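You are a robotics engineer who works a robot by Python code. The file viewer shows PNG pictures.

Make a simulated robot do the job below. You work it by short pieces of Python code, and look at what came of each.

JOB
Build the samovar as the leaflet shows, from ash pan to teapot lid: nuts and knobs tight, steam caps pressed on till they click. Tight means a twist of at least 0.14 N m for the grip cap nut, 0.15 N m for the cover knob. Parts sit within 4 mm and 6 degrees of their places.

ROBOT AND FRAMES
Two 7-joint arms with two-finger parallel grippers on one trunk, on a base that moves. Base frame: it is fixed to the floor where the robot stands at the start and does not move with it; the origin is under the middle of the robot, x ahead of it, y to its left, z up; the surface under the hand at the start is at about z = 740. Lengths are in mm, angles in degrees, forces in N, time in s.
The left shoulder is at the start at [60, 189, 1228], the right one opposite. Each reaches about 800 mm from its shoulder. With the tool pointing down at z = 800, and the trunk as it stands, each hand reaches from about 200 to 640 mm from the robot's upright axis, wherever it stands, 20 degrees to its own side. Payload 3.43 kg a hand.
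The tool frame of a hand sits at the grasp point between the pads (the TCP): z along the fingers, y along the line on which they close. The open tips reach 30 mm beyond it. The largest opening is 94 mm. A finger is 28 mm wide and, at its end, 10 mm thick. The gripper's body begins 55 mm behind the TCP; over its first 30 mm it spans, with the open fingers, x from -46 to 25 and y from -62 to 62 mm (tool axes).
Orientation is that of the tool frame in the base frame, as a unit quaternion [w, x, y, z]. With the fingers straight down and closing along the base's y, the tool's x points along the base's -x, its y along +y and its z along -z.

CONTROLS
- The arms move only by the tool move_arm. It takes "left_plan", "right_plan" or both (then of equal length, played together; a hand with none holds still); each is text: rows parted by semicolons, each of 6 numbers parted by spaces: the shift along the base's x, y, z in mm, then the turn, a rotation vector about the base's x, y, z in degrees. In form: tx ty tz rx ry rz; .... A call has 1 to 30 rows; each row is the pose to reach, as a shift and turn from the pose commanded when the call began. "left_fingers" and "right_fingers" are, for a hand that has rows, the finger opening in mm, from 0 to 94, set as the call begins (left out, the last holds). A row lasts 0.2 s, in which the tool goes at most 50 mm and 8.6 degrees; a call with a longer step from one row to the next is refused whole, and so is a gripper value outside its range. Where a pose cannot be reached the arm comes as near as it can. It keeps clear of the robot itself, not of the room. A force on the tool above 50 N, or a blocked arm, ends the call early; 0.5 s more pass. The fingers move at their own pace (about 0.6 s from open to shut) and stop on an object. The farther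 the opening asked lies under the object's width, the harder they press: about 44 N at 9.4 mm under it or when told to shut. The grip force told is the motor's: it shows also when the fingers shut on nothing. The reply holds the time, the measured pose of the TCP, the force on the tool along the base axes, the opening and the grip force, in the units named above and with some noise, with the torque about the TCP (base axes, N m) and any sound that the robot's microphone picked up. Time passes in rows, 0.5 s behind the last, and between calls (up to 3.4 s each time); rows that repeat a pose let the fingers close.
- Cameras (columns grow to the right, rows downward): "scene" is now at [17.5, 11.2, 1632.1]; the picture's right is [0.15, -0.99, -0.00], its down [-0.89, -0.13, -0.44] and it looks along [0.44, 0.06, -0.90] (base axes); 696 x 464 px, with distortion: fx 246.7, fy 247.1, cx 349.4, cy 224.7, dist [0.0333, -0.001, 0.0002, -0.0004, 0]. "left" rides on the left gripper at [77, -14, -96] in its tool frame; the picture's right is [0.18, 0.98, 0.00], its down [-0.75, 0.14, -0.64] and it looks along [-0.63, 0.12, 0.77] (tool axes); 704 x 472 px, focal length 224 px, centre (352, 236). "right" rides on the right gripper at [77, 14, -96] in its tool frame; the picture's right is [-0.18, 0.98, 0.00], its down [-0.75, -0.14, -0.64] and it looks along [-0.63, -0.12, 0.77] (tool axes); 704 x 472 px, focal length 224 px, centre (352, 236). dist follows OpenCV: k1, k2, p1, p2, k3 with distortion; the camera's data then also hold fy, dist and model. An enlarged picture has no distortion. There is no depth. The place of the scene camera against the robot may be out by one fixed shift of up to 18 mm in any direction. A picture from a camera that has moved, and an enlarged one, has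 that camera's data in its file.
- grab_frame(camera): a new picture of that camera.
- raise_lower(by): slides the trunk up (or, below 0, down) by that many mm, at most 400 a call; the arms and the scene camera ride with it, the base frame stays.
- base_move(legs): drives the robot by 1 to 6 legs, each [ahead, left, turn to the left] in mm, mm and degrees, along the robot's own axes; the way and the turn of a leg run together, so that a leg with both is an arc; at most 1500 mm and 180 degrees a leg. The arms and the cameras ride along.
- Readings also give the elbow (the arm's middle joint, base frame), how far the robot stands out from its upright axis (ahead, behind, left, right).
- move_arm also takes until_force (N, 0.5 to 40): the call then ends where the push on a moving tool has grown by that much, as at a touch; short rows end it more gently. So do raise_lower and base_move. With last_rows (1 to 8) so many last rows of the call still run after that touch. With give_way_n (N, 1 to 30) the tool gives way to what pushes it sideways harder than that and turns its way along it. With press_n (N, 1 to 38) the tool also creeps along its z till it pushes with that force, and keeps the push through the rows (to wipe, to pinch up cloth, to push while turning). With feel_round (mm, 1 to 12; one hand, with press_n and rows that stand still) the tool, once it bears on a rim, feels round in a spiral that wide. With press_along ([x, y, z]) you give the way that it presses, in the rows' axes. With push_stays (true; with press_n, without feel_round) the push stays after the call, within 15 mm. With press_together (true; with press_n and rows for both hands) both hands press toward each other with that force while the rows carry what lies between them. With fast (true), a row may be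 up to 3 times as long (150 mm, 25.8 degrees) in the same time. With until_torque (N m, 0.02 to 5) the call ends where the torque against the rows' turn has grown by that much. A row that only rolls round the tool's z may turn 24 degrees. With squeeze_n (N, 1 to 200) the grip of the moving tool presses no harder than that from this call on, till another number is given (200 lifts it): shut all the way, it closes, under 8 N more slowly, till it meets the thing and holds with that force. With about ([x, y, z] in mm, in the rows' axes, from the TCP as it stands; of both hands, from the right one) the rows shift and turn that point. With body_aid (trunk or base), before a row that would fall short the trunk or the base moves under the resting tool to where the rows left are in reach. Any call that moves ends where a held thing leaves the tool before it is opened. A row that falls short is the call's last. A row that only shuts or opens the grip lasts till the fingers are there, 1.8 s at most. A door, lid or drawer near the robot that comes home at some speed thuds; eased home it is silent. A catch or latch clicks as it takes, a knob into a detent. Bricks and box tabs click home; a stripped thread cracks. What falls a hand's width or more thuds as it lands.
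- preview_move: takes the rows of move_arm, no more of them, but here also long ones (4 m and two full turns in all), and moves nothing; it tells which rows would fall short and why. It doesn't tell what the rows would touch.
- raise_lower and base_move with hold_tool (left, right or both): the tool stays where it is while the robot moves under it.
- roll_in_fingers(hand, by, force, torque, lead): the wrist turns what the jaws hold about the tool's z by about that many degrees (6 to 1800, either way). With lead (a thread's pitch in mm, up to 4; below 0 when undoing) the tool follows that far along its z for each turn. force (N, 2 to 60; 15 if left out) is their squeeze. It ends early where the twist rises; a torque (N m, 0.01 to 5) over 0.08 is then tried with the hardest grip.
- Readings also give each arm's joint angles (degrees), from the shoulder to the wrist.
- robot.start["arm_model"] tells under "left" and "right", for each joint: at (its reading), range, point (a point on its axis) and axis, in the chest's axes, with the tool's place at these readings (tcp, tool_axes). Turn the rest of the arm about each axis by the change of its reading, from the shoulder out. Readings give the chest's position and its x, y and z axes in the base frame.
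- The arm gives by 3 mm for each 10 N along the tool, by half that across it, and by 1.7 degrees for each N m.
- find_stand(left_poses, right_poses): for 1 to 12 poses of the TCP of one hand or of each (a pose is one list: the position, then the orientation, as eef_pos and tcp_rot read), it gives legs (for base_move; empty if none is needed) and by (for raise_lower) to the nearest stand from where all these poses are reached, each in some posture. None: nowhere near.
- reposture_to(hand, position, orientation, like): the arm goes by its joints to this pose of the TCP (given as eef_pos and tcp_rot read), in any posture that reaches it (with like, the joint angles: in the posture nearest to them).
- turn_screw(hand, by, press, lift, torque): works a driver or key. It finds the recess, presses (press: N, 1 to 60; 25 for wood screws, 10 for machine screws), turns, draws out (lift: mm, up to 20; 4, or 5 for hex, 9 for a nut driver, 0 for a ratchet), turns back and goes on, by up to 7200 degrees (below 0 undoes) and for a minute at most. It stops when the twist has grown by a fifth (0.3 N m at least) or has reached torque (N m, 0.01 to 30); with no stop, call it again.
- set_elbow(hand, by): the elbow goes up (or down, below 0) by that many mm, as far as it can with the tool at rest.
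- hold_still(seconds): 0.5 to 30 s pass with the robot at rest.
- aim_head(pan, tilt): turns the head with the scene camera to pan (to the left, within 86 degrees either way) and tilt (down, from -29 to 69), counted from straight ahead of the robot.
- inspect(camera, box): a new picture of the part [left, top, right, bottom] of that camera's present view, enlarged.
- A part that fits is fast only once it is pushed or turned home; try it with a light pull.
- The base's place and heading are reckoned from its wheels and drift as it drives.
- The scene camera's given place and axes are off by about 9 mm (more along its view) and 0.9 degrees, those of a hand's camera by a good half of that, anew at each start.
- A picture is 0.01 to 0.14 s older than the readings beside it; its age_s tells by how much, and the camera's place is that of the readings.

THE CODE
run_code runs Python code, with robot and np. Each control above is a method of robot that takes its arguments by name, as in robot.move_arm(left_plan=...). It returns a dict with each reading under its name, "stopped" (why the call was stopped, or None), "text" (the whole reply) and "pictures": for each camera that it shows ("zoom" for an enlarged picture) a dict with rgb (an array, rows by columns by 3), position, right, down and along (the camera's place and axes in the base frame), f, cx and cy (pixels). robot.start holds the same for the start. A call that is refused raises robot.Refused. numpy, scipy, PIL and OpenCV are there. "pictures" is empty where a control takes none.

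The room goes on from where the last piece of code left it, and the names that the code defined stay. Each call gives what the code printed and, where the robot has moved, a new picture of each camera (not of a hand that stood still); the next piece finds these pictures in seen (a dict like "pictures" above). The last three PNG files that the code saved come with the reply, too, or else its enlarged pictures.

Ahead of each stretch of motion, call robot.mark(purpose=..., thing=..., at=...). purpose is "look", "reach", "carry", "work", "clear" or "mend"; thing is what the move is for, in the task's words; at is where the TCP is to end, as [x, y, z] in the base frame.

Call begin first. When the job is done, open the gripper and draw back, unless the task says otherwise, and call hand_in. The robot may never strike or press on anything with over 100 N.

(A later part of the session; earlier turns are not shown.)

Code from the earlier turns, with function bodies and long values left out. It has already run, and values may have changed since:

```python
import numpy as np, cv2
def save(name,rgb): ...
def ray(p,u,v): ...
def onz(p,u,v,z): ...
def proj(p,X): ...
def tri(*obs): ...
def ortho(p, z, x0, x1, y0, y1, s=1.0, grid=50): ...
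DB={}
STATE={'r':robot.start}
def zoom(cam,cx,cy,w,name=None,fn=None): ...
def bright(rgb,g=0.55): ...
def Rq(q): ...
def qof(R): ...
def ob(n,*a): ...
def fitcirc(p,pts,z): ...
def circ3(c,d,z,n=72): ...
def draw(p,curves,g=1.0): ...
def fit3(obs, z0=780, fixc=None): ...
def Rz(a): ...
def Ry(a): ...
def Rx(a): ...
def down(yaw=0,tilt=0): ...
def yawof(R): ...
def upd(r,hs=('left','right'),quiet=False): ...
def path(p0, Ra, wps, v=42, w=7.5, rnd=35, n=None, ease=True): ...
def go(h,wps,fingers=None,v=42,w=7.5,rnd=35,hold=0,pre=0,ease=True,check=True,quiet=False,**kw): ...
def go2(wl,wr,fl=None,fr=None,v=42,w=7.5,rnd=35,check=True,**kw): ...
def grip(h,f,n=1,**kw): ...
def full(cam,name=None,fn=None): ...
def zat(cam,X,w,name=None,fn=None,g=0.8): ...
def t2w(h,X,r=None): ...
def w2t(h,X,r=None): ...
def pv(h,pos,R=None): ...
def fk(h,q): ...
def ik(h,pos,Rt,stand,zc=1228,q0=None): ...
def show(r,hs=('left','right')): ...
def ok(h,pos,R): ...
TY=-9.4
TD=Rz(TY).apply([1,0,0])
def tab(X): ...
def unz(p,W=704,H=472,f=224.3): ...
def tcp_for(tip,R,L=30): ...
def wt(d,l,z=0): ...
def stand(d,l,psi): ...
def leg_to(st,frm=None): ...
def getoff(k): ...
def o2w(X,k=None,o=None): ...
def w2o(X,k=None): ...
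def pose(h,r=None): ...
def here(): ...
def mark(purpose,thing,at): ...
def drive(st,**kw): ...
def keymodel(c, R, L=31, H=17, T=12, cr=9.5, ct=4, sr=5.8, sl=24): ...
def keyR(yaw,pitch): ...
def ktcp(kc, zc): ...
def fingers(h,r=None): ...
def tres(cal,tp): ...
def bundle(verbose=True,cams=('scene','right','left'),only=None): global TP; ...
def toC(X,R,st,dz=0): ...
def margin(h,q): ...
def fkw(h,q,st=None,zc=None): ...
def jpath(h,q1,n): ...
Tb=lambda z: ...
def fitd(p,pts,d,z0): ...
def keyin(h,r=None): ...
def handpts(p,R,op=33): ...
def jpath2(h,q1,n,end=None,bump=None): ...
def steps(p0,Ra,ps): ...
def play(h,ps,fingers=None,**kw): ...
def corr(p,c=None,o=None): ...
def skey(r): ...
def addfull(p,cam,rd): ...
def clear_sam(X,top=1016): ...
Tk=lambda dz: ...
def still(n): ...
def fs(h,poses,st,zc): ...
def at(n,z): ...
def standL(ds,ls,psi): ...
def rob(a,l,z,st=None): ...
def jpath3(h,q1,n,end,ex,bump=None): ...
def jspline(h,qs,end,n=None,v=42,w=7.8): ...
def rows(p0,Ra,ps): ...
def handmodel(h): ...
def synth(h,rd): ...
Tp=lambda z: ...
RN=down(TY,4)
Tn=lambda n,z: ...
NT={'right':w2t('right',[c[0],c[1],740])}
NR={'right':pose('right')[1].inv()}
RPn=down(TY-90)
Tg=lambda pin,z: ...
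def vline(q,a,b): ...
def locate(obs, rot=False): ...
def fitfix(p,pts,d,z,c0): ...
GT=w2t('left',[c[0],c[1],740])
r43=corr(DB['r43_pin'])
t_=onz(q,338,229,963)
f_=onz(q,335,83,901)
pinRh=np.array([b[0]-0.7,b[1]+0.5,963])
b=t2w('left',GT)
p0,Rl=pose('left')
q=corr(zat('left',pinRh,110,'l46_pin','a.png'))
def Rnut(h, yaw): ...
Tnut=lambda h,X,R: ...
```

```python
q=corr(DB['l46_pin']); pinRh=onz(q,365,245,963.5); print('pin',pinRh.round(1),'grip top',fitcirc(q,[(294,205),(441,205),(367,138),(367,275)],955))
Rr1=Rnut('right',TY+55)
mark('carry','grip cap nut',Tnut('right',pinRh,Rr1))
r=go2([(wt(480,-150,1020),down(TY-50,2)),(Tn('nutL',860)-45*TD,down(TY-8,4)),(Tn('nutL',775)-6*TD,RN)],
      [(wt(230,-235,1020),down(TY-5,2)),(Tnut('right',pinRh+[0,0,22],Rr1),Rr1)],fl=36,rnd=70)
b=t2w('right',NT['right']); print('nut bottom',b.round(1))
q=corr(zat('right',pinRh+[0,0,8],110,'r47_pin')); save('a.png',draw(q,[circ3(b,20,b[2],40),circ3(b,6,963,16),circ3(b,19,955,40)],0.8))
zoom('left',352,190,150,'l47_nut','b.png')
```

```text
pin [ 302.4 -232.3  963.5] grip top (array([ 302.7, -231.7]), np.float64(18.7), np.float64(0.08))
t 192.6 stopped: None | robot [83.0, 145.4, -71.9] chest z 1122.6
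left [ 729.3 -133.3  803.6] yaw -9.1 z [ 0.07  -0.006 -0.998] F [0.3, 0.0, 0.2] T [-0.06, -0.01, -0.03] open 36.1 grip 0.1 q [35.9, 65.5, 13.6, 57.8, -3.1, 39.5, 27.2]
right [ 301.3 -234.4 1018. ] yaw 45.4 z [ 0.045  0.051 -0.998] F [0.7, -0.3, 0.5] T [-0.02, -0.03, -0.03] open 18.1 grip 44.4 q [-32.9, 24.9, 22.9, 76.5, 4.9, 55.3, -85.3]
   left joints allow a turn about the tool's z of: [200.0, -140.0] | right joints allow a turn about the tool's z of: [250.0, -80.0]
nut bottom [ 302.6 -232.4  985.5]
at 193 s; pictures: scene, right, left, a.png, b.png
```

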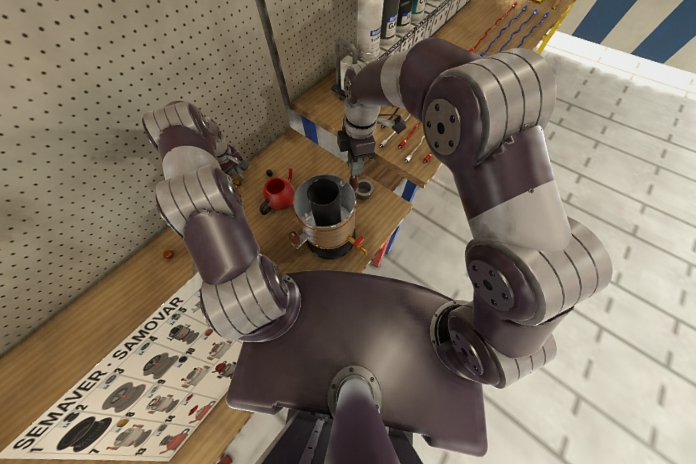

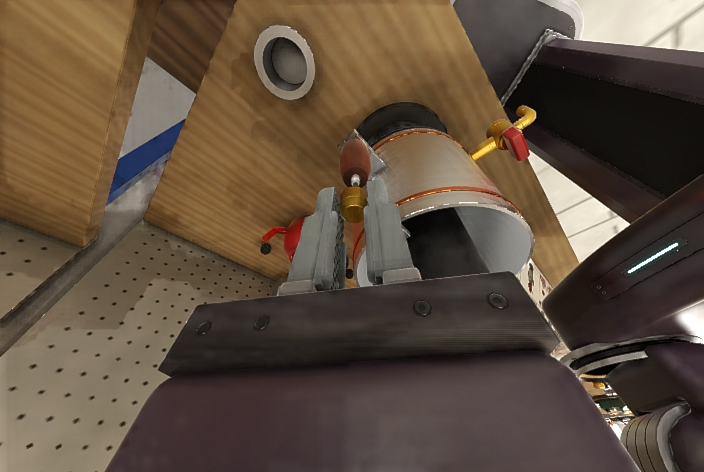

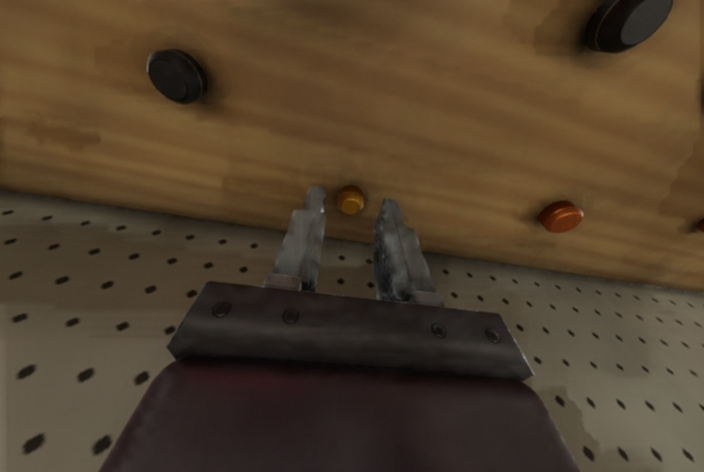

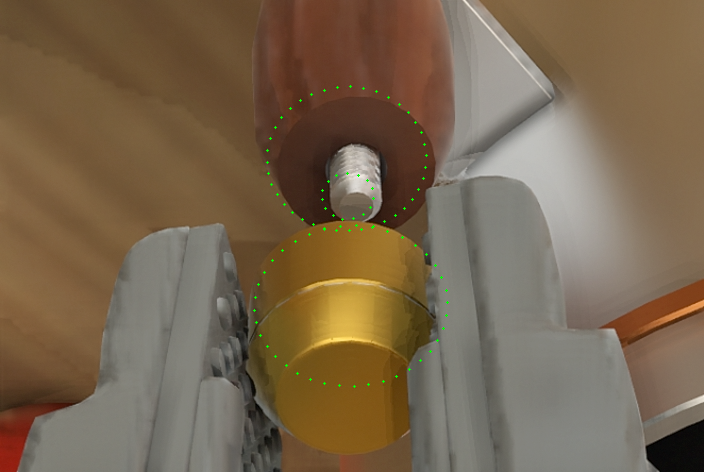

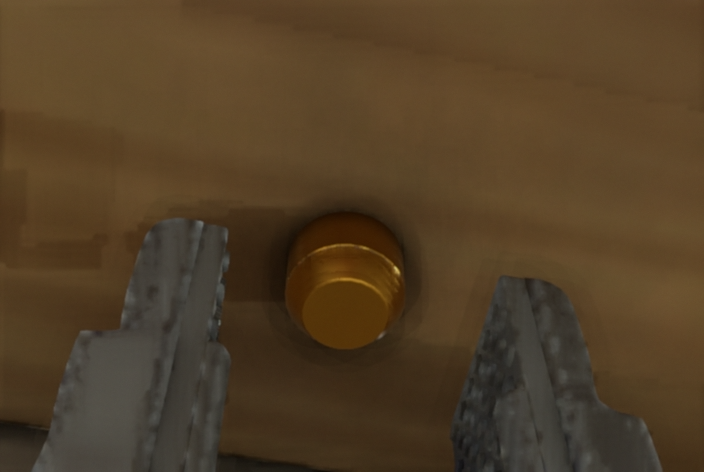

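```python
q=corr(DB['r47_pin']); b=t2w('right',NT['right'])
gt=[(277,163),(435,160),(356,97),(300,115),(412,112),(295,208),(420,205)]
print('grip top',fitd(q,gt,18.8,955),[fitcirc(q,gt,z) for z in (954,956)])
print('tip',[onz(q,356,206,z).round(1) for z in (962,964)])
print('nut bottom',b.round(1),fitfix(q,[(348,221),(300,232),(270,258),(400,233),(425,252)],20,b[2],b),'top',fitcirc(q,[(279,397),(354,340),(354,454),(300,358),(405,356)],b[2]+15))
```

```text
grip top (array([ 302.7, -230.8,  954.6]), 0.35) [(array([ 303. , -230.6]), np.float64(18.9), np.float64(0.36)), (array([ 302.1, -231.3]), np.float64(18.6), np.float64(0.35))]
tip [array([ 303.5, -230.5,  962. ]), array([ 302.6, -231.2,  964. ])]
nut bottom [ 302.6 -232.4  985.5] (array([ 302.3, -232.9]), array([ 0. ,  0.1, -0.1, -0. , -0.1])) top (array([ 302.6, -232.6]), np.float64(14.0), np.float64(0.05))
at 193 s; pictures: none, as the robot has not moved
```

```python
NT['right']=w2t('right',[302.45,-232.7,b[2]]); pinRh=np.array([302.8,-230.9,963.3])
r=go('right',[(Tnut('right',pinRh+[0,0,6],Rr1),Rr1)],v=7)
b=t2w('right',NT['right']); print('nut bottom',b.round(1))
q=corr(zat('right',pinRh,110,'r48_pin')); save('a.png',draw(q,[circ3(b,20,b[2],40),circ3(b,18.8,954.6,40),circ3(b,25,927,60)],0.8))
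```

```text
t 193.8 stopped: None | robot [83.0, 145.4, -71.9] chest z 1122.6
right [ 301.6 -233.7 1001. ] yaw 46.0 z [ 0.051  0.058 -0.997] F [-0.3, 0.3, -1.5] T [0.0, -0.03, 0.04] open 18.1 grip 44.2 q [-32.7, 25.9, 24.0, 76.8, 5.6, 52.9, -86.5]
   right joints allow a turn about the tool's z of: [250.0, -80.0]
nut bottom [ 302.9 -231.8  968.5]
at 194 s; pictures: scene, right, a.png
```

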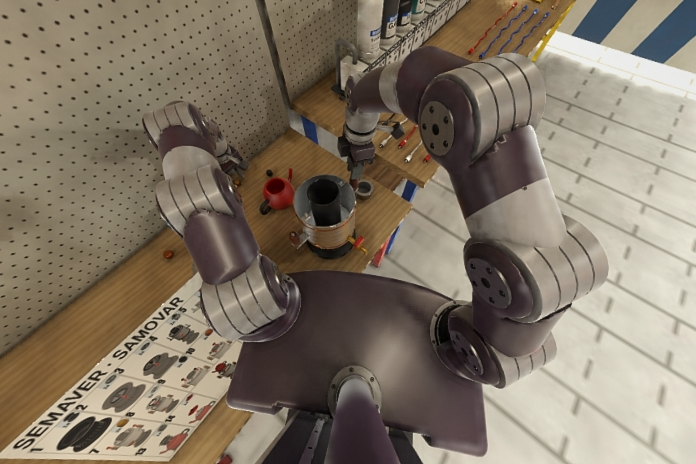

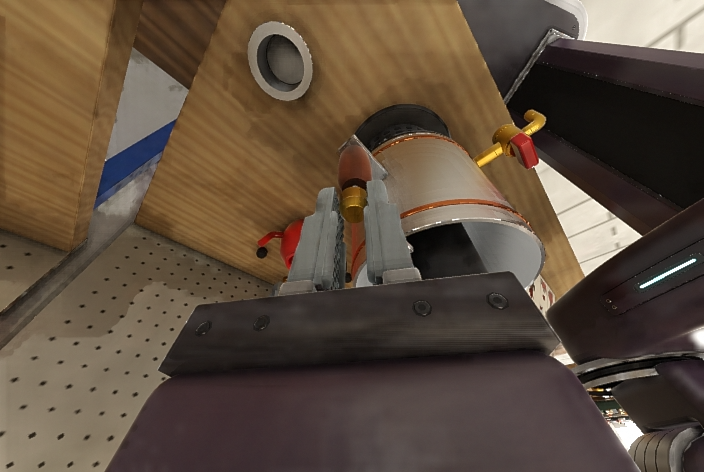

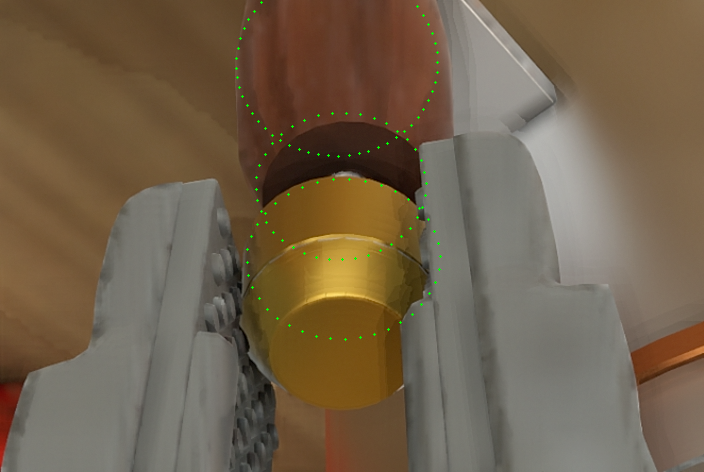

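```python
pinRh=np.array([b[0]+0.1,b[1]+1.1,963.3])
r=go('right',[(Tnut('right',pinRh+[0,0,2],Rr1),Rr1),(Tnut('right',pinRh+[0,0,-9],Rr1),Rr1)],v=2.5,until_force=3,ease=False,rnd=1)
b=t2w('right',NT['right']); print('nut bottom',b.round(1))
q=corr(zat('right',pinRh,110,'r49_pin')); save('a.png',draw(q,[circ3(b,20,b[2],40),circ3(b,18.8,954.6,40),circ3(b,25,927,60)],0.8))
zat('scene',pinRh,40,None,'b.png')
```

```text
t 195.6 stopped: stopped in row 6 (right hand): the force on the tool changed by as much as was asked; the commanded pose now lies on the row's line, as far along as the tool got | robot [83.0, 145.4, -71.9] chest z 1122.6
right [ 301.6 -232.3  991.7] yaw 45.5 z [ 0.05   0.059 -0.997] F [-1.0, -1.0, -0.8] T [-0.02, 0.0, -0.02] open 18.1 grip 44.3 q [-32.9, 26.5, 24.7, 77.1, 5.7, 51.5, -86.1]
   right joints allow a turn about the tool's z of: [250.0, -80.0]
nut bottom [ 302.8 -230.3  959.2]
at 196 s; pictures: scene, right, a.png, b.png
```

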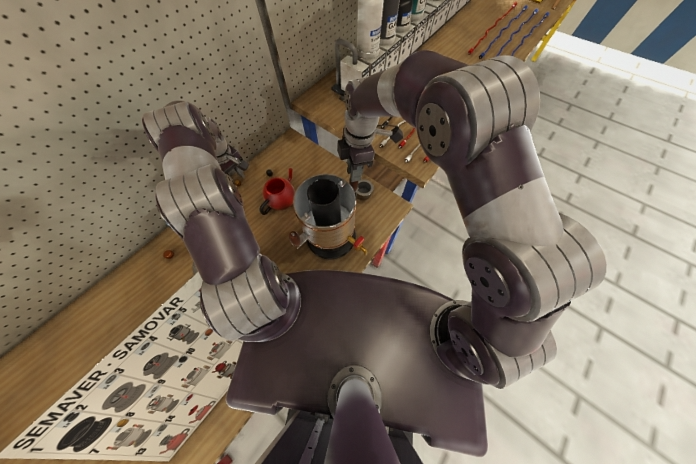

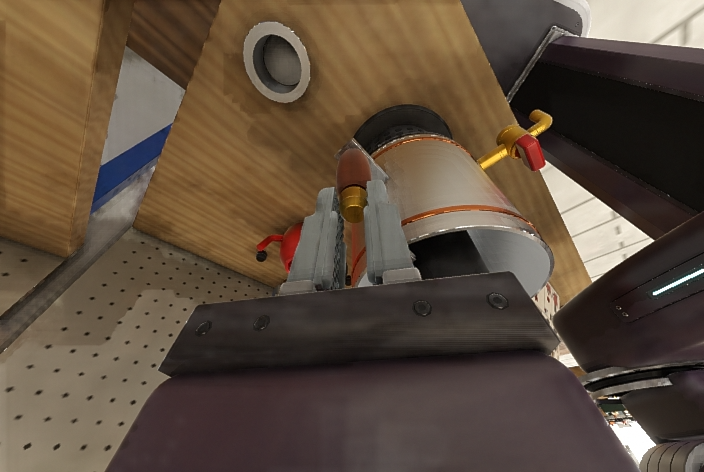

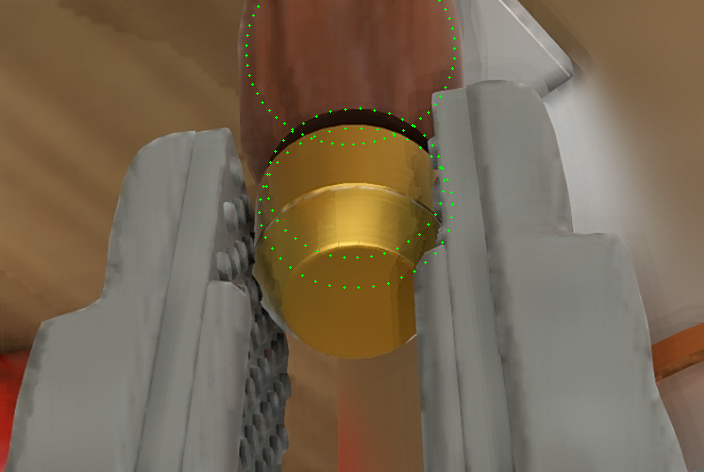

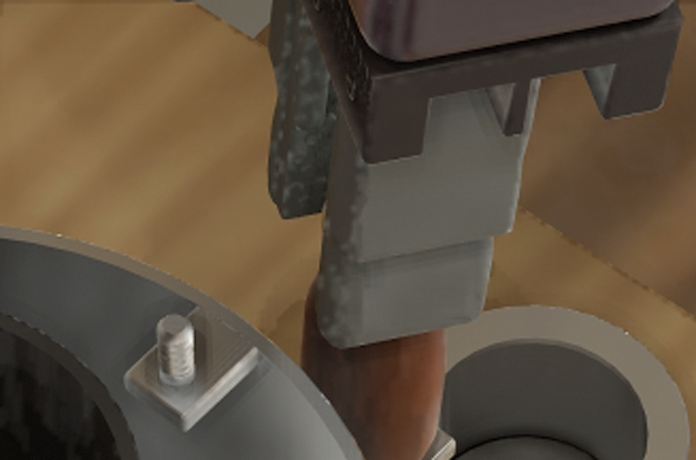

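```python
def cone(h,deg,step=8.2,**kw):
    p0,Ra=pose(h); ab=Ra.apply(NT[h]); n=int(np.ceil(abs(deg)/step))
    ps=[(p0+ab-(Rz(-deg*(i+1)/n)*Ra).apply(NT[h]),Rz(-deg*(i+1)/n)*Ra) for i in range(n)]
    return play(h,ps,**kw)
mark('work','grip cap nut',pose('right')[0]-[0,0,4])
r=cone('right',170,press_n=4,press_along=[0,0,-1],until_torque=0.12)
b=t2w('right',NT['right']); print('nut bottom',b.round(1))
q=corr(zat('right',pinRh,110,'r50_pin')); save('a.png',draw(q,[circ3(b,20,b[2],40),circ3(b,18.8,954.6,40)],0.8))
```

```text
t 200.2 stopped: None | robot [83.0, 145.4, -71.9] chest z 1122.7
right [ 302.8 -229.2  991.1] yaw -124.6 z [-0.04  -0.063 -0.997] F [-0.1, -5.9, 4.8] T [-0.06, 0.17, -0.01] open 18.1 grip 44.0 q [-37.3, 26.6, 24.6, 77.0, -5.6, 51.7, 95.5]
   right joints allow a turn about the tool's z of: [70.0, -260.0]
nut bottom [ 301.9 -231.2  958.6]
at 200 s; pictures: scene, right, a.png
```

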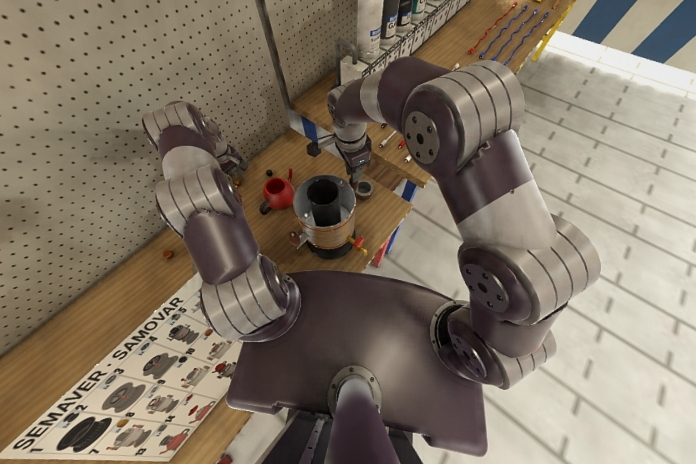

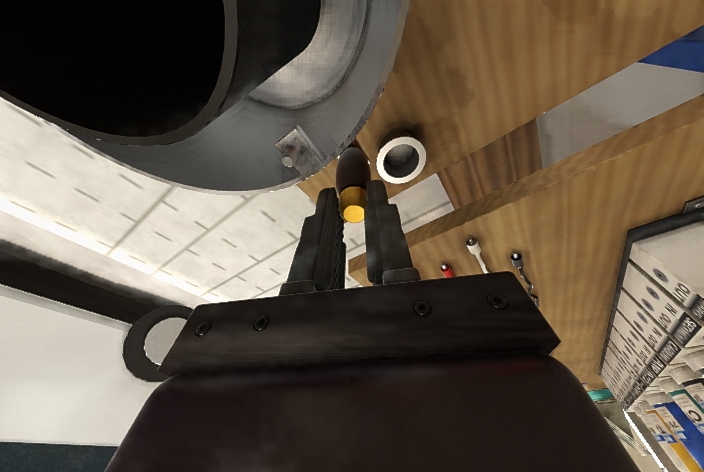

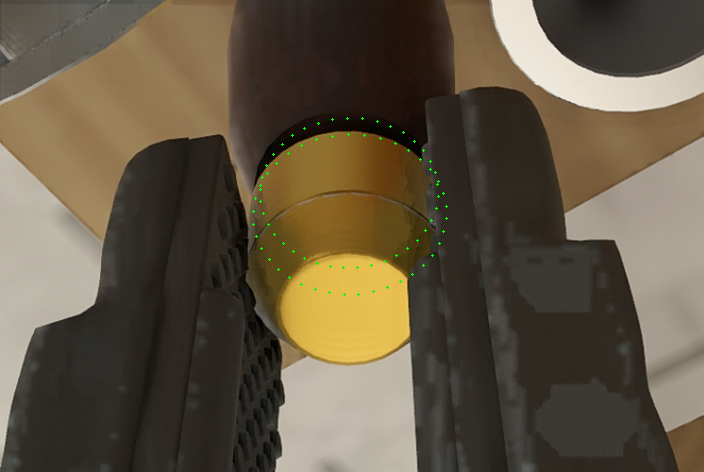

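```python
def rollback(h,axis,z,yaw_to,fingers):
    p0,Ra=pose(h); y0=yawof(Ra); T=np.array([axis[0],axis[1],z]); n=int(np.ceil(abs(yaw_to-y0)/22))
    ps=[(p0,Ra),(T,down(y0))]+[(T,down(y0+(yaw_to-y0)*(i+1)/n)) for i in range(n)]
    return play(h,ps,fingers=fingers)
r=rollback('right',[302.0,-231.8],991.0,TY+100,28)
q=corr(zoom('right',352,200,110,'r51_nut')); b=t2w('right',[0,0,17.5]); save('a.png',draw(q,[circ3(b,14,b[2],40)],0.8))
```

```text
t 203.7 stopped: None | robot [83.0, 145.4, -71.9] chest z 1122.6
right [ 302.2 -230.8  988.4] yaw 91.0 z [-0.001 -0.001 -1.   ] F [-0.3, 0.0, -0.1] T [-0.03, -0.02, 0.02] open 28.1 grip 0.0 q [-35.2, 27.1, 24.2, 77.0, -0.3, 51.7, -125.5]
   right joints allow a turn about the tool's z of: [290.0, -40.0]
at 204 s; pictures: scene, right, a.png
```

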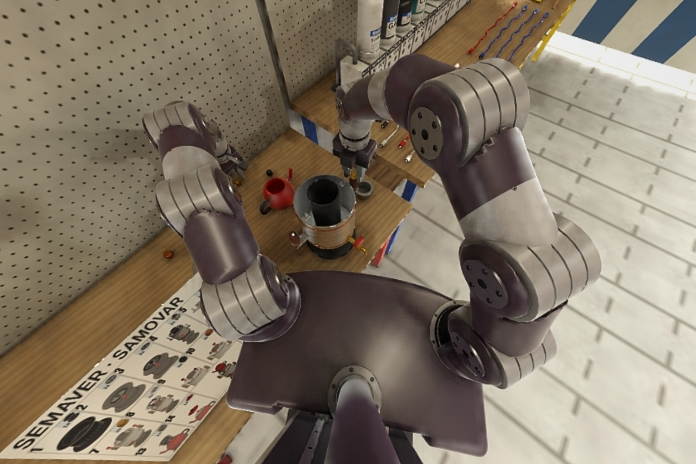

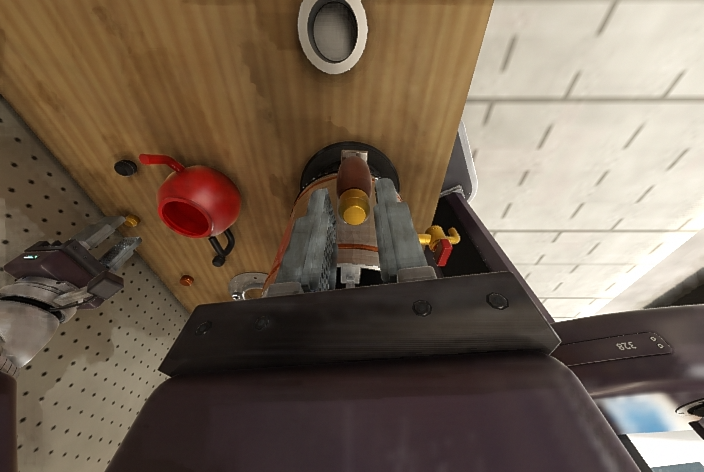

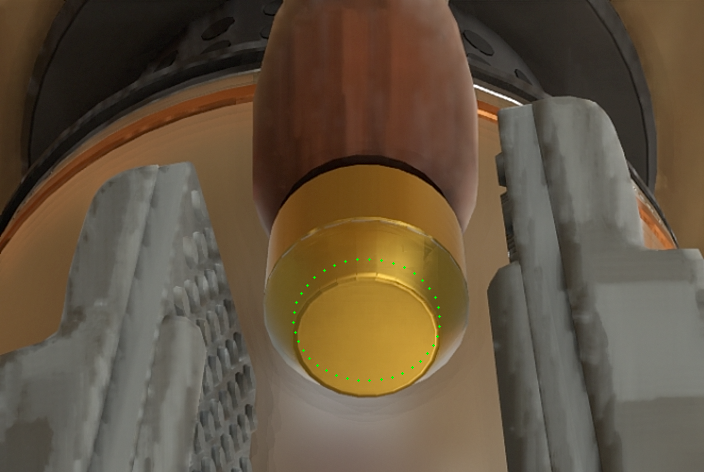

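```python
p0,Rr=pose('right')
r=go('right',[(p0+[0,0,2.5],Rr)],fingers=24)
r=upd(robot.roll_in_fingers(hand='right',by=1500,force=25,torque=0.22,lead=1.25),('right',))
q=corr(zoom('right',352,200,110,'r52_nut')); b=t2w('right',[0,0,17.5]); save('a.png',draw(q,[circ3(b,14,b[2],40)],0.8))
```

```text
t 204.2 stopped: None | robot [83.0, 145.4, -71.9] chest z 1122.6
right [ 301.7 -228.4  992. ] yaw 90.3 z [-0.004 -0.002 -1.   ] F [0.6, 0.2, -0.1] T [-0.01, 0.0, -0.03] open 24.0 grip 0.0 q [-35.3, 26.9, 24.0, 77.0, -0.3, 52.1, -124.8]
   right joints allow a turn about the tool's z of: [290.0, -40.0]
t 278.2 stopped: the twist at the wrist rose to the torque asked for | robot [83.0, 145.4, -71.9] chest z 1122.6
right [ 301.  -232.4  989.2] yaw -63.5 z [-0.004  0.    -1.   ] F [-0.4, -0.1, 0.0] T [-0.02, 0.02, 0.02] open 29.3 grip 0.1 q [-34.9, 27.5, 23.2, 77.8, -0.1, 51.5, 28.5]
   right_mean force: [0.19, 0.35, -0.18] | fingers rolled: 1280.0 | strokes: 9
at 278 s; pictures: scene, right, a.png
```

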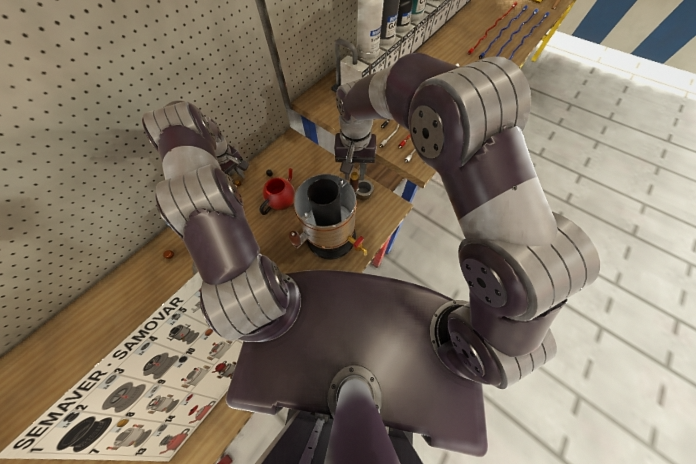

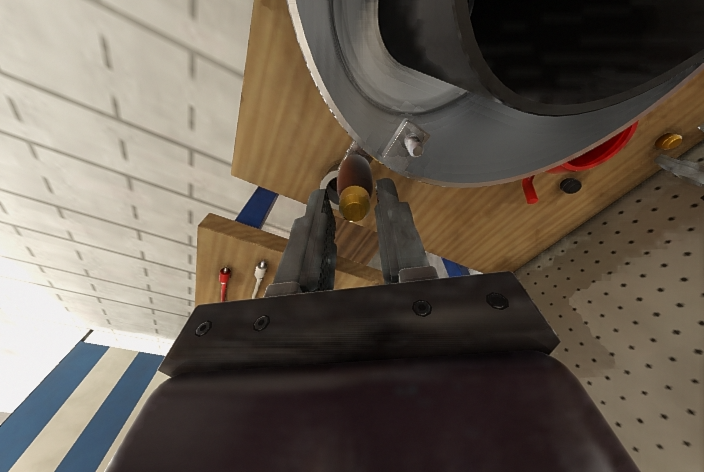

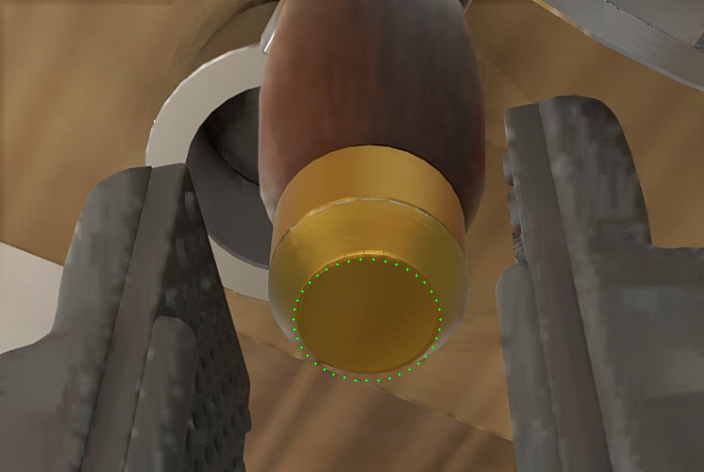

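```python
p0,Rr=pose('right'); PARK=wt(165,-235,1060); mark('clear','grip cap nut',PARK)
r=go('right',[(p0+[0,0,48],Rr),(PARK,down(TY-15))],rnd=25,fingers=50 if False else None)
q=corr(zoom('left',352,190,150,'l53_nut','a.png'))
print('top',fitcirc(q,[(303,314),(388,314),(345,279),(345,349)],755),'base',fitcirc(q,[(345,212),(305,230),(385,230),(289,262),(403,262)],740))
```

```text
t 280.3 stopped: None | robot [83.0, 145.4, -71.9] chest z 1122.6
right [ 125.5 -258.8 1060. ] yaw -24.0 z [ 0.005  0.003 -1.   ] F [0.0, 0.4, -1.3] T [-0.03, -0.02, 0.01] open 29.3 grip 0.0 q [-13.8, 5.3, 19.9, 103.8, 0.6, 50.8, -32.4]
   right joints allow a turn about the tool's z of: [200.0, -140.0]
top (array([ 742.4, -133.7]), np.float64(14.0), np.float64(0.04)) base (array([ 742.3, -133.8]), np.float64(19.7), np.float64(0.35))
at 280 s; pictures: scene, right, a.png
```

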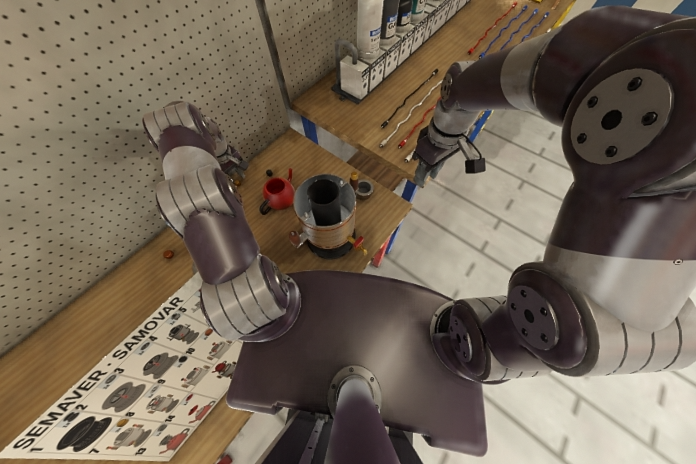

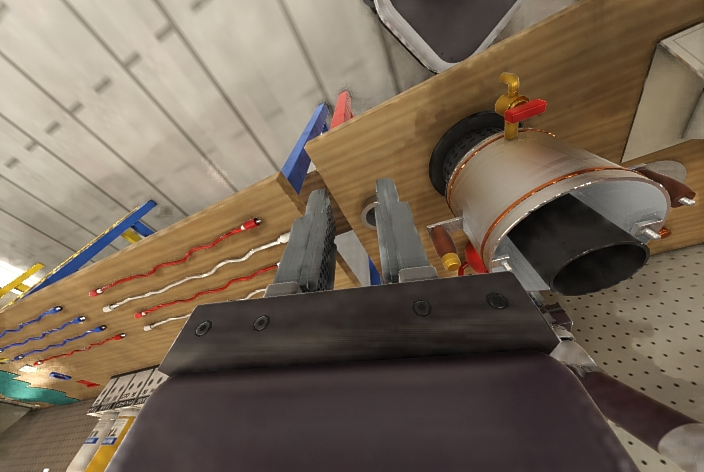

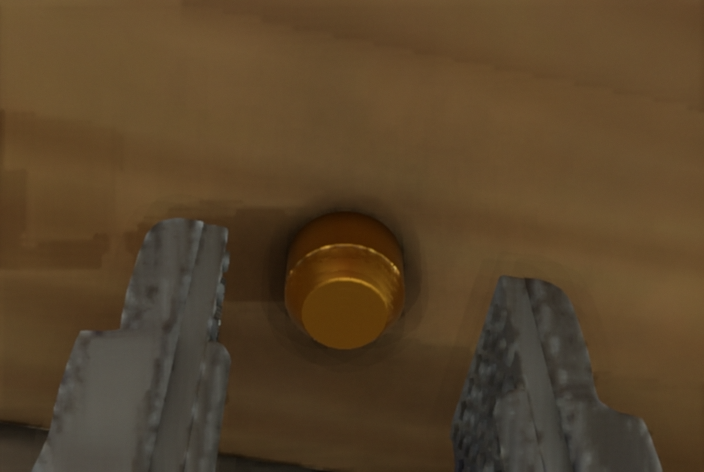

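```python
nut=np.array([742.4,-133.7,740.]); f=corr(full('left'))
print('wall',tab(onz(q,20,424,740)),tab(onz(q,330,468,740)),'nut',tab(nut))
RN2=down(TY,2); mark('reach','grip cap nut',tcp_for([*nut[:2],744],RN2))
r=go('left',[(tcp_for([*nut[:2],762],RN2)-1*TD,RN2),(tcp_for([*nut[:2],744],RN2),RN2)],v=16,rnd=8)
print('nut in tool',w2t('left',nut).round(1))
r=grip('left',0)
zoom('left',352,200,120,'l54_nut','a.png')
```

```text
wall [804.5 -67.  740. ] [803.9  -4.2 740. ] nut [754.3 -10.7 740. ]
t 281.6 stopped: None | robot [83.0, 145.4, -71.9] chest z 1122.6
left [ 741.4 -133.   772.3] yaw -9.4 z [ 0.034 -0.002 -0.999] F [0.4, 0.2, -0.4] T [0.01, -0.02, -0.02] open 36.1 grip 0.0 q [37.1, 75.1, 9.9, 48.9, -1.3, 44.3, 24.2]
   left joints allow a turn about the tool's z of: [190.0, -140.0]
nut in tool [-0.  -0.6 32.3]
t 282.1 stopped: None | robot [83.0, 145.4, -71.9] chest z 1122.6
left [ 741.2 -133.1  772.7] yaw -9.5 z [ 0.034 -0.004 -0.999] F [-0.8, 0.0, 0.8] T [0.0, -0.02, -0.03] open 18.2 grip 44.5 q [37.0, 75.1, 9.9, 48.8, -1.3, 44.4, 24.2]
   left_mean force: [0.14, 0.04, -0.22] | left joints allow a turn about the tool's z of: [190.0, -140.0]
at 282 s; pictures: scene, left, a.png
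```

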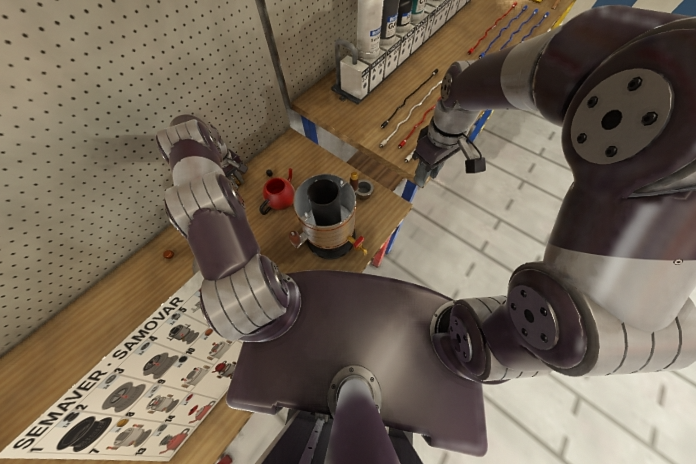

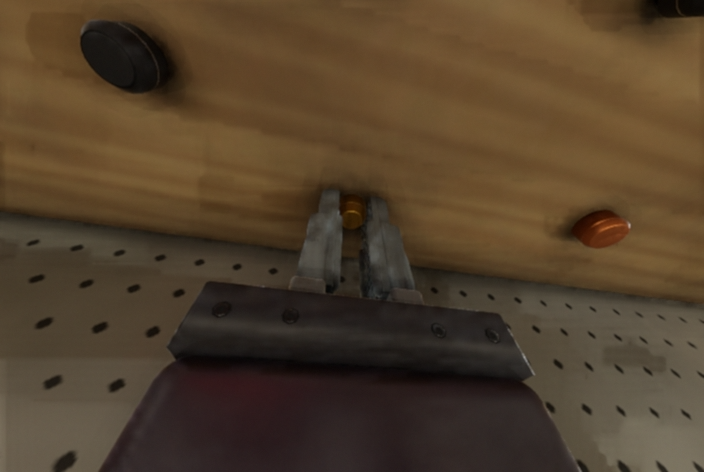

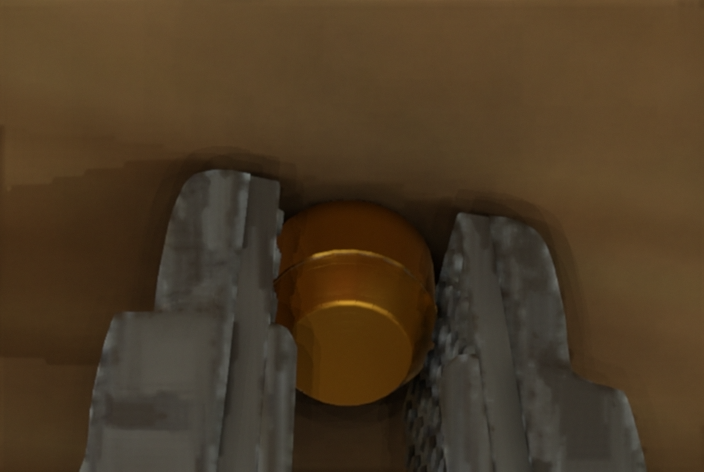

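```python
q=corr(DB['l54_nut']); c=onz(q,351,356,755); NT['left']=w2t('left',[c[0],c[1],740]); NR['left']=pose('left')[1].inv(); print(NT['left'].round(1))
pinLh=np.array([352.,-5,963]); Rl1=down(TY+40); p0,_=pose('left')
mark('carry','grip cap nut',Tnut('left',pinLh,Rl1))
r=go('left',[(p0-10*TD+[0,0,70],RN2),(wt(480,45,1025),down(TY+28)),(Tnut('left',pinLh+[0,0,24],Rl1),Rl1)],rnd=80)
b=t2w('left',NT['left']); print('nut bottom',b.round(1))
q=corr(zat('left',pinLh+[0,0,8],110,'l55_pin')); save('a.png',draw(q,[circ3(b,20,b[2],40),circ3(b,6,963,16),circ3(b,19,955,40)],0.8))
```

```text
[ 0.8  0.1 32.7]
t 286.2 stopped: None | robot [83.0, 145.4, -71.9] chest z 1124.6
left [ 353.    -5.3 1019.6] yaw 30.3 z [ 0.002  0.001 -1.   ] F [-0.8, -0.3, 0.6] T [0.01, -0.05, 0.02] open 18.2 grip 43.9 q [2.6, -18.6, 23.9, 141.1, -0.5, 33.6, 98.0]
   left joints allow a turn about the tool's z of: [270.0, -70.0]
nut bottom [352.2  -5.6 986.9]
at 286 s; pictures: scene, left, a.png
```

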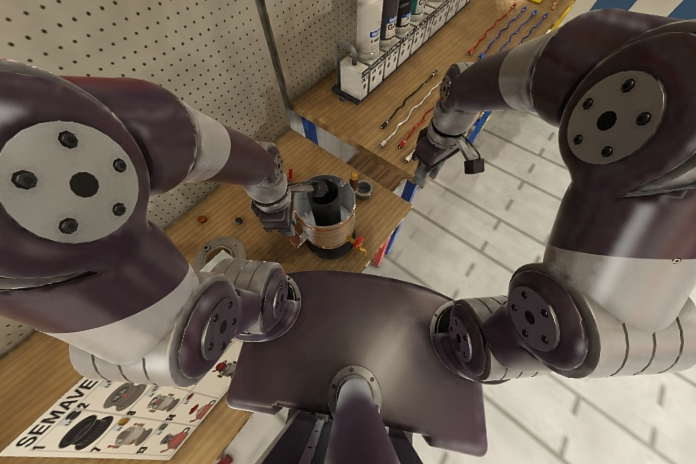

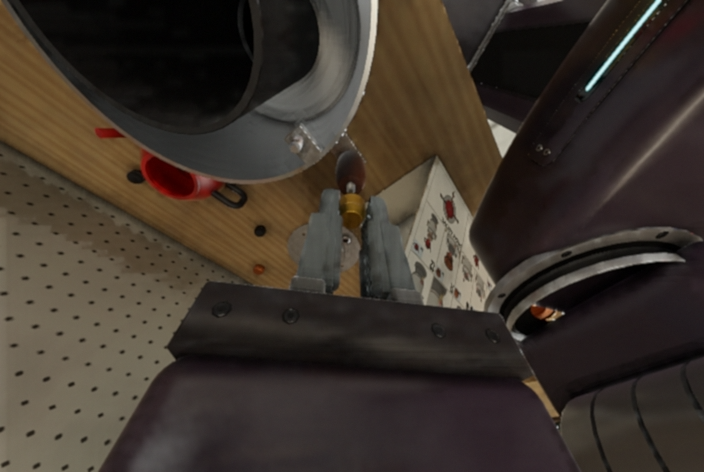

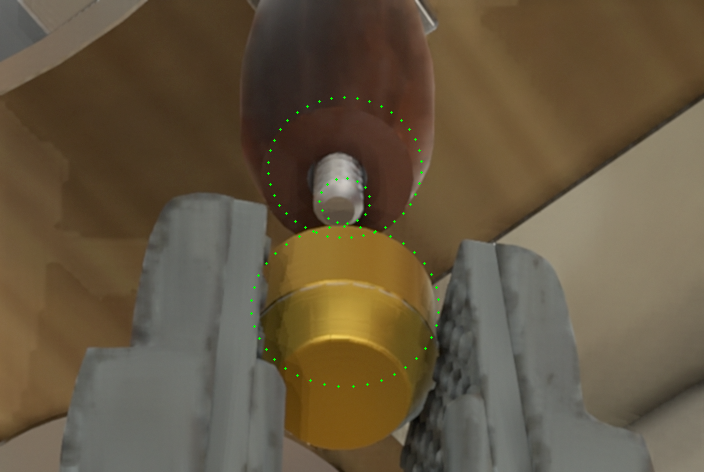

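```python
import inspect
print(pose('left'),pose('right'),here())
print(NT,NR)
print(onz(corr(DB['l55_pin']),336,209,963.3), t2w('left',NT['left']))
print(list(DB.keys())[-12:])
```

```text
(array([ 352.97555693,   -5.33715293, 1019.6       ]), Rotation.from_matrix(array([[-8.63419169e-01, -5.04483549e-01,  1.92023439e-03],
                            [-5.04483470e-01,  8.63421168e-01,  5.61103398e-04],
                            [-1.94103846e-03, -4.84259079e-04, -9.99997999e-01]]))) (array([ 124.39228252, -259.13271369, 1059.7       ]), Rotation.from_matrix(array([[-0.91304348,  0.40783537,  0.00468234],
                            [ 0.40785134,  0.91304284,  0.00317081],
                            [-0.00298201,  0.00480479, -0.99998401]]))) (np.float64(85.96489941394145), np.float64(147.96072303857548), np.float64(-69.71978089458749))
{'right': array([ 0.2483644 ,  0.28325756, 32.56846768]), 'left': array([ 0.84139378,  0.1380334 , 32.69054028])} {'right': Rotation.from_matrix(array([[-0.98395327,  0.16325591, -0.07199628],
                            [ 0.16351803,  0.98653772,  0.00227798],
                            [ 0.07139894, -0.00953126, -0.9974023 ]])), 'left': Rotation.from_matrix(array([[-0.98559578,  0.16566426, -0.03400458],
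                            [ 0.16570925,  0.9861735 ,  0.0015106 ],
                            [ 0.03378467, -0.00414603, -0.99942054]]))}
[353.59183319  -5.79542231 963.3       ] [352.24221933  -5.62409845 986.90782511]
['l45_grip', 'l46_pin', 'r47_pin', 'l47_nut', 'r48_pin', 'r49_pin', 'r50_pin', 'r51_nut', 'r52_nut', 'l53_nut', 'l54_nut', 'l55_pin']
at 286 s; pictures: none, as the robot has not moved
```

```python
pinL2=onz(corr(DB['l55_pin']),336,209,963.3)
p,R=pose('left'); Rl1=down(TY+40)
tgt=np.array([pinL2[0],pinL2[1],968.5])-Rl1.apply(NT['left'])
mark('carry','grip cap nut',tgt-[0,0,9])
go('left',[(tgt,Rl1)],v=12)
print(t2w('left',NT['left']))
p=zat('left',t2w('left',NT['left']),117,'l56_pin','a.png')
print(proj(corr(p),pinL2),proj(corr(p),t2w('left',NT['left'])))
zat('right',pinL2,117,'r56_pin','b.png')
zat('scene',pinL2,117,'s56_pin','c.png')
```

```text
t 287.3 stopped: None | robot [83.0, 145.4, -71.9] chest z 1124.6
left [ 353.4   -4.4 1003. ] yaw 30.8 z [ 0.001  0.002 -1.   ] F [0.5, -0.1, -0.5] T [0.02, -0.01, -0.01] open 18.2 grip 43.8 q [2.7, -16.8, 26.6, 141.3, -0.5, 28.9, 98.4]
   left joints allow a turn about the tool's z of: [270.0, -70.0]
[352.68988207  -4.6485166  970.3077446 ]
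[[341.69026142 202.85286668]] [[354.3071939 235.8647746]]
at 287 s; pictures: scene, left, a.png, b.png, c.png
```

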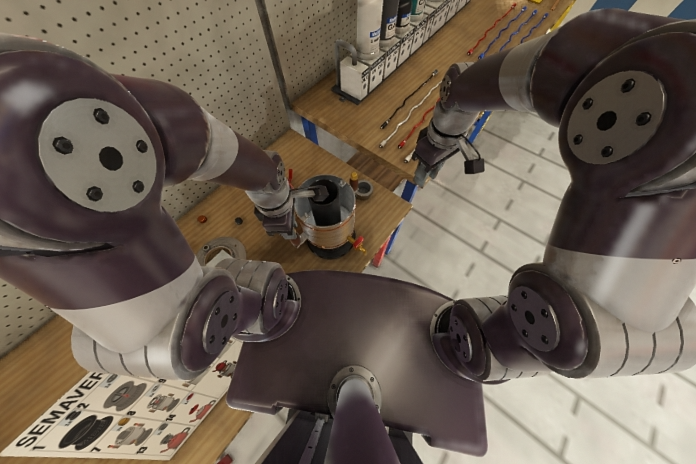

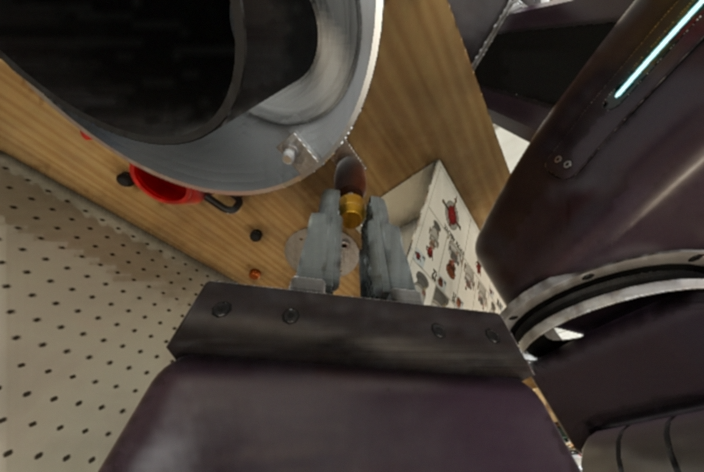

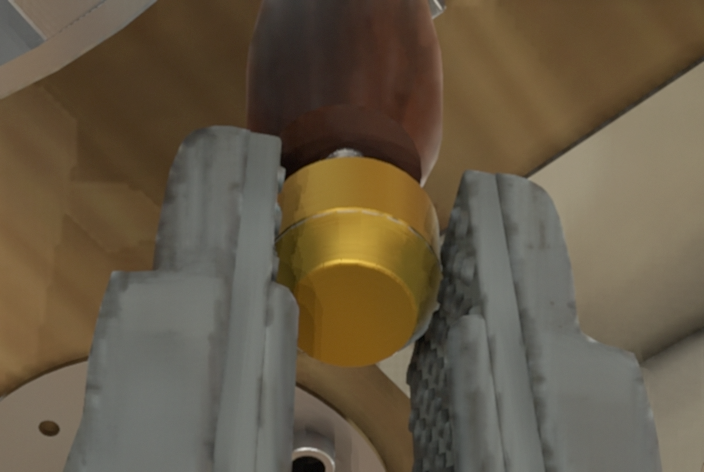

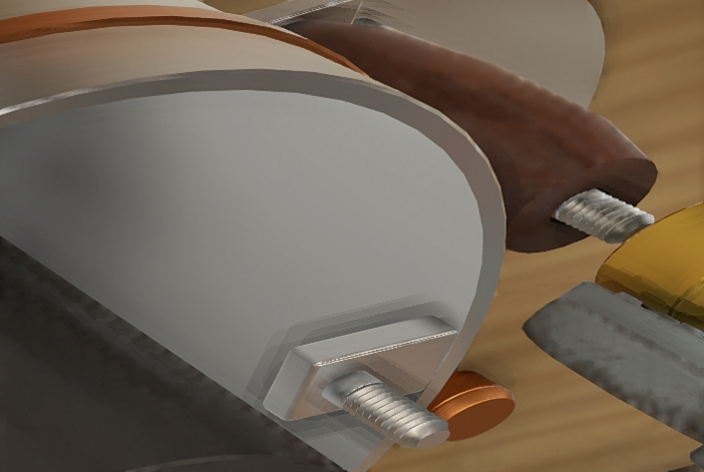

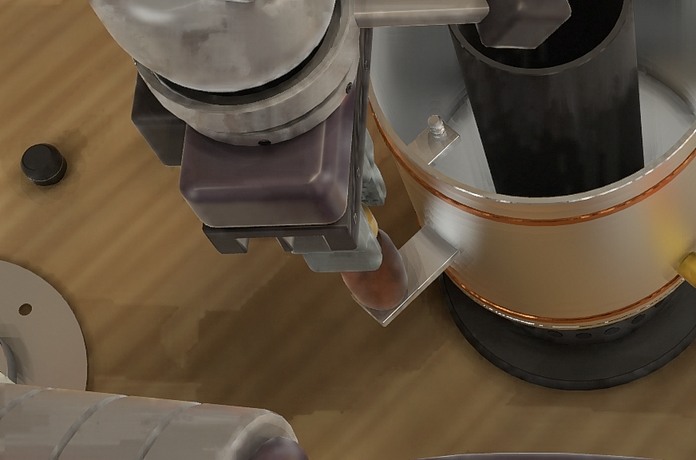

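```python
f=corr(full('right')); uv=proj(f,pinL2)[0]; print(uv)
p=zoom('right',uv[0]+50,uv[1],117,'r56_pin'); save('b.png',bright(p['rgb'],0.8))
pc=corr(p)
print(proj(pc,pinL2),proj(pc,t2w('left',NT['left'])))
print(STATE['r']['left_eef_pos'])
```

```text
[691.15654648 205.19755954]
[[626.6851321  237.16351472]] [[687.59216812 253.18071453]]
[344.3, -17.4, 1003.0]
at 287 s; pictures: b.png
```

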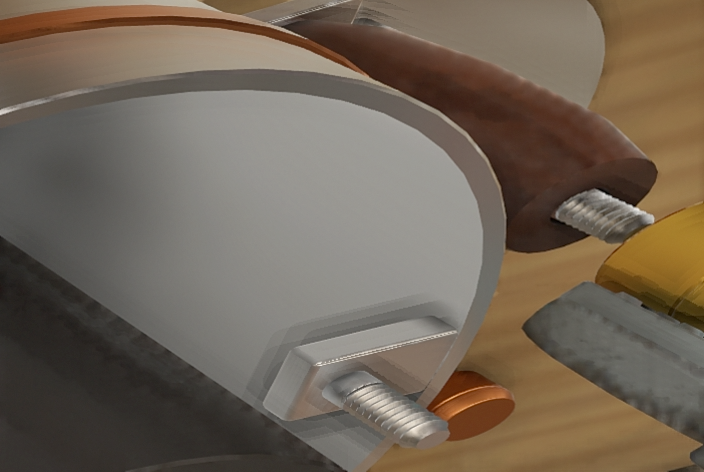

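```python
p,R=pose('left'); b=t2w('left',NT['left'])
d=np.array([pinL2[0]-b[0],pinL2[1]-b[1],0]); print(d)
mark('carry','grip cap nut',p+d-[0,0,11])
go('left',[(p+d*0.9+[0,0,-4],R),(p+d*0.9+[0,0,-17],R)],v=2.5,rnd=1,until_force=3)
print(t2w('left',NT['left']))
zat('left',t2w('left',NT['left']),117,'l57_pin','a.png')
p=zoom('right',690,205,117,'r57_pin'); save('b.png',bright(p['rgb'],0.8))
```

```text
[ 0.90195112 -1.14690572  0.        ]
t 288.8 stopped: stopped in row 5 (left hand): the force on the tool changed by as much as was asked; the commanded pose now lies on the row's line, as far along as the tool got | robot [83.0, 145.4, -71.9] chest z 1124.6
left [354.3  -6.7 996.9] yaw 30.8 z [ 0.003  0.003 -1.   ] F [-0.6, 0.4, 1.0] T [0.03, 0.01, 0.02] open 18.2 grip 43.7 q [2.7, -15.9, 27.4, 140.9, -0.5, 27.6, 98.4]
   left joints allow a turn about the tool's z of: [270.0, -70.0]
[353.64345939  -6.89626178 964.20624143]
at 289 s; pictures: scene, left, a.png, b.png
```

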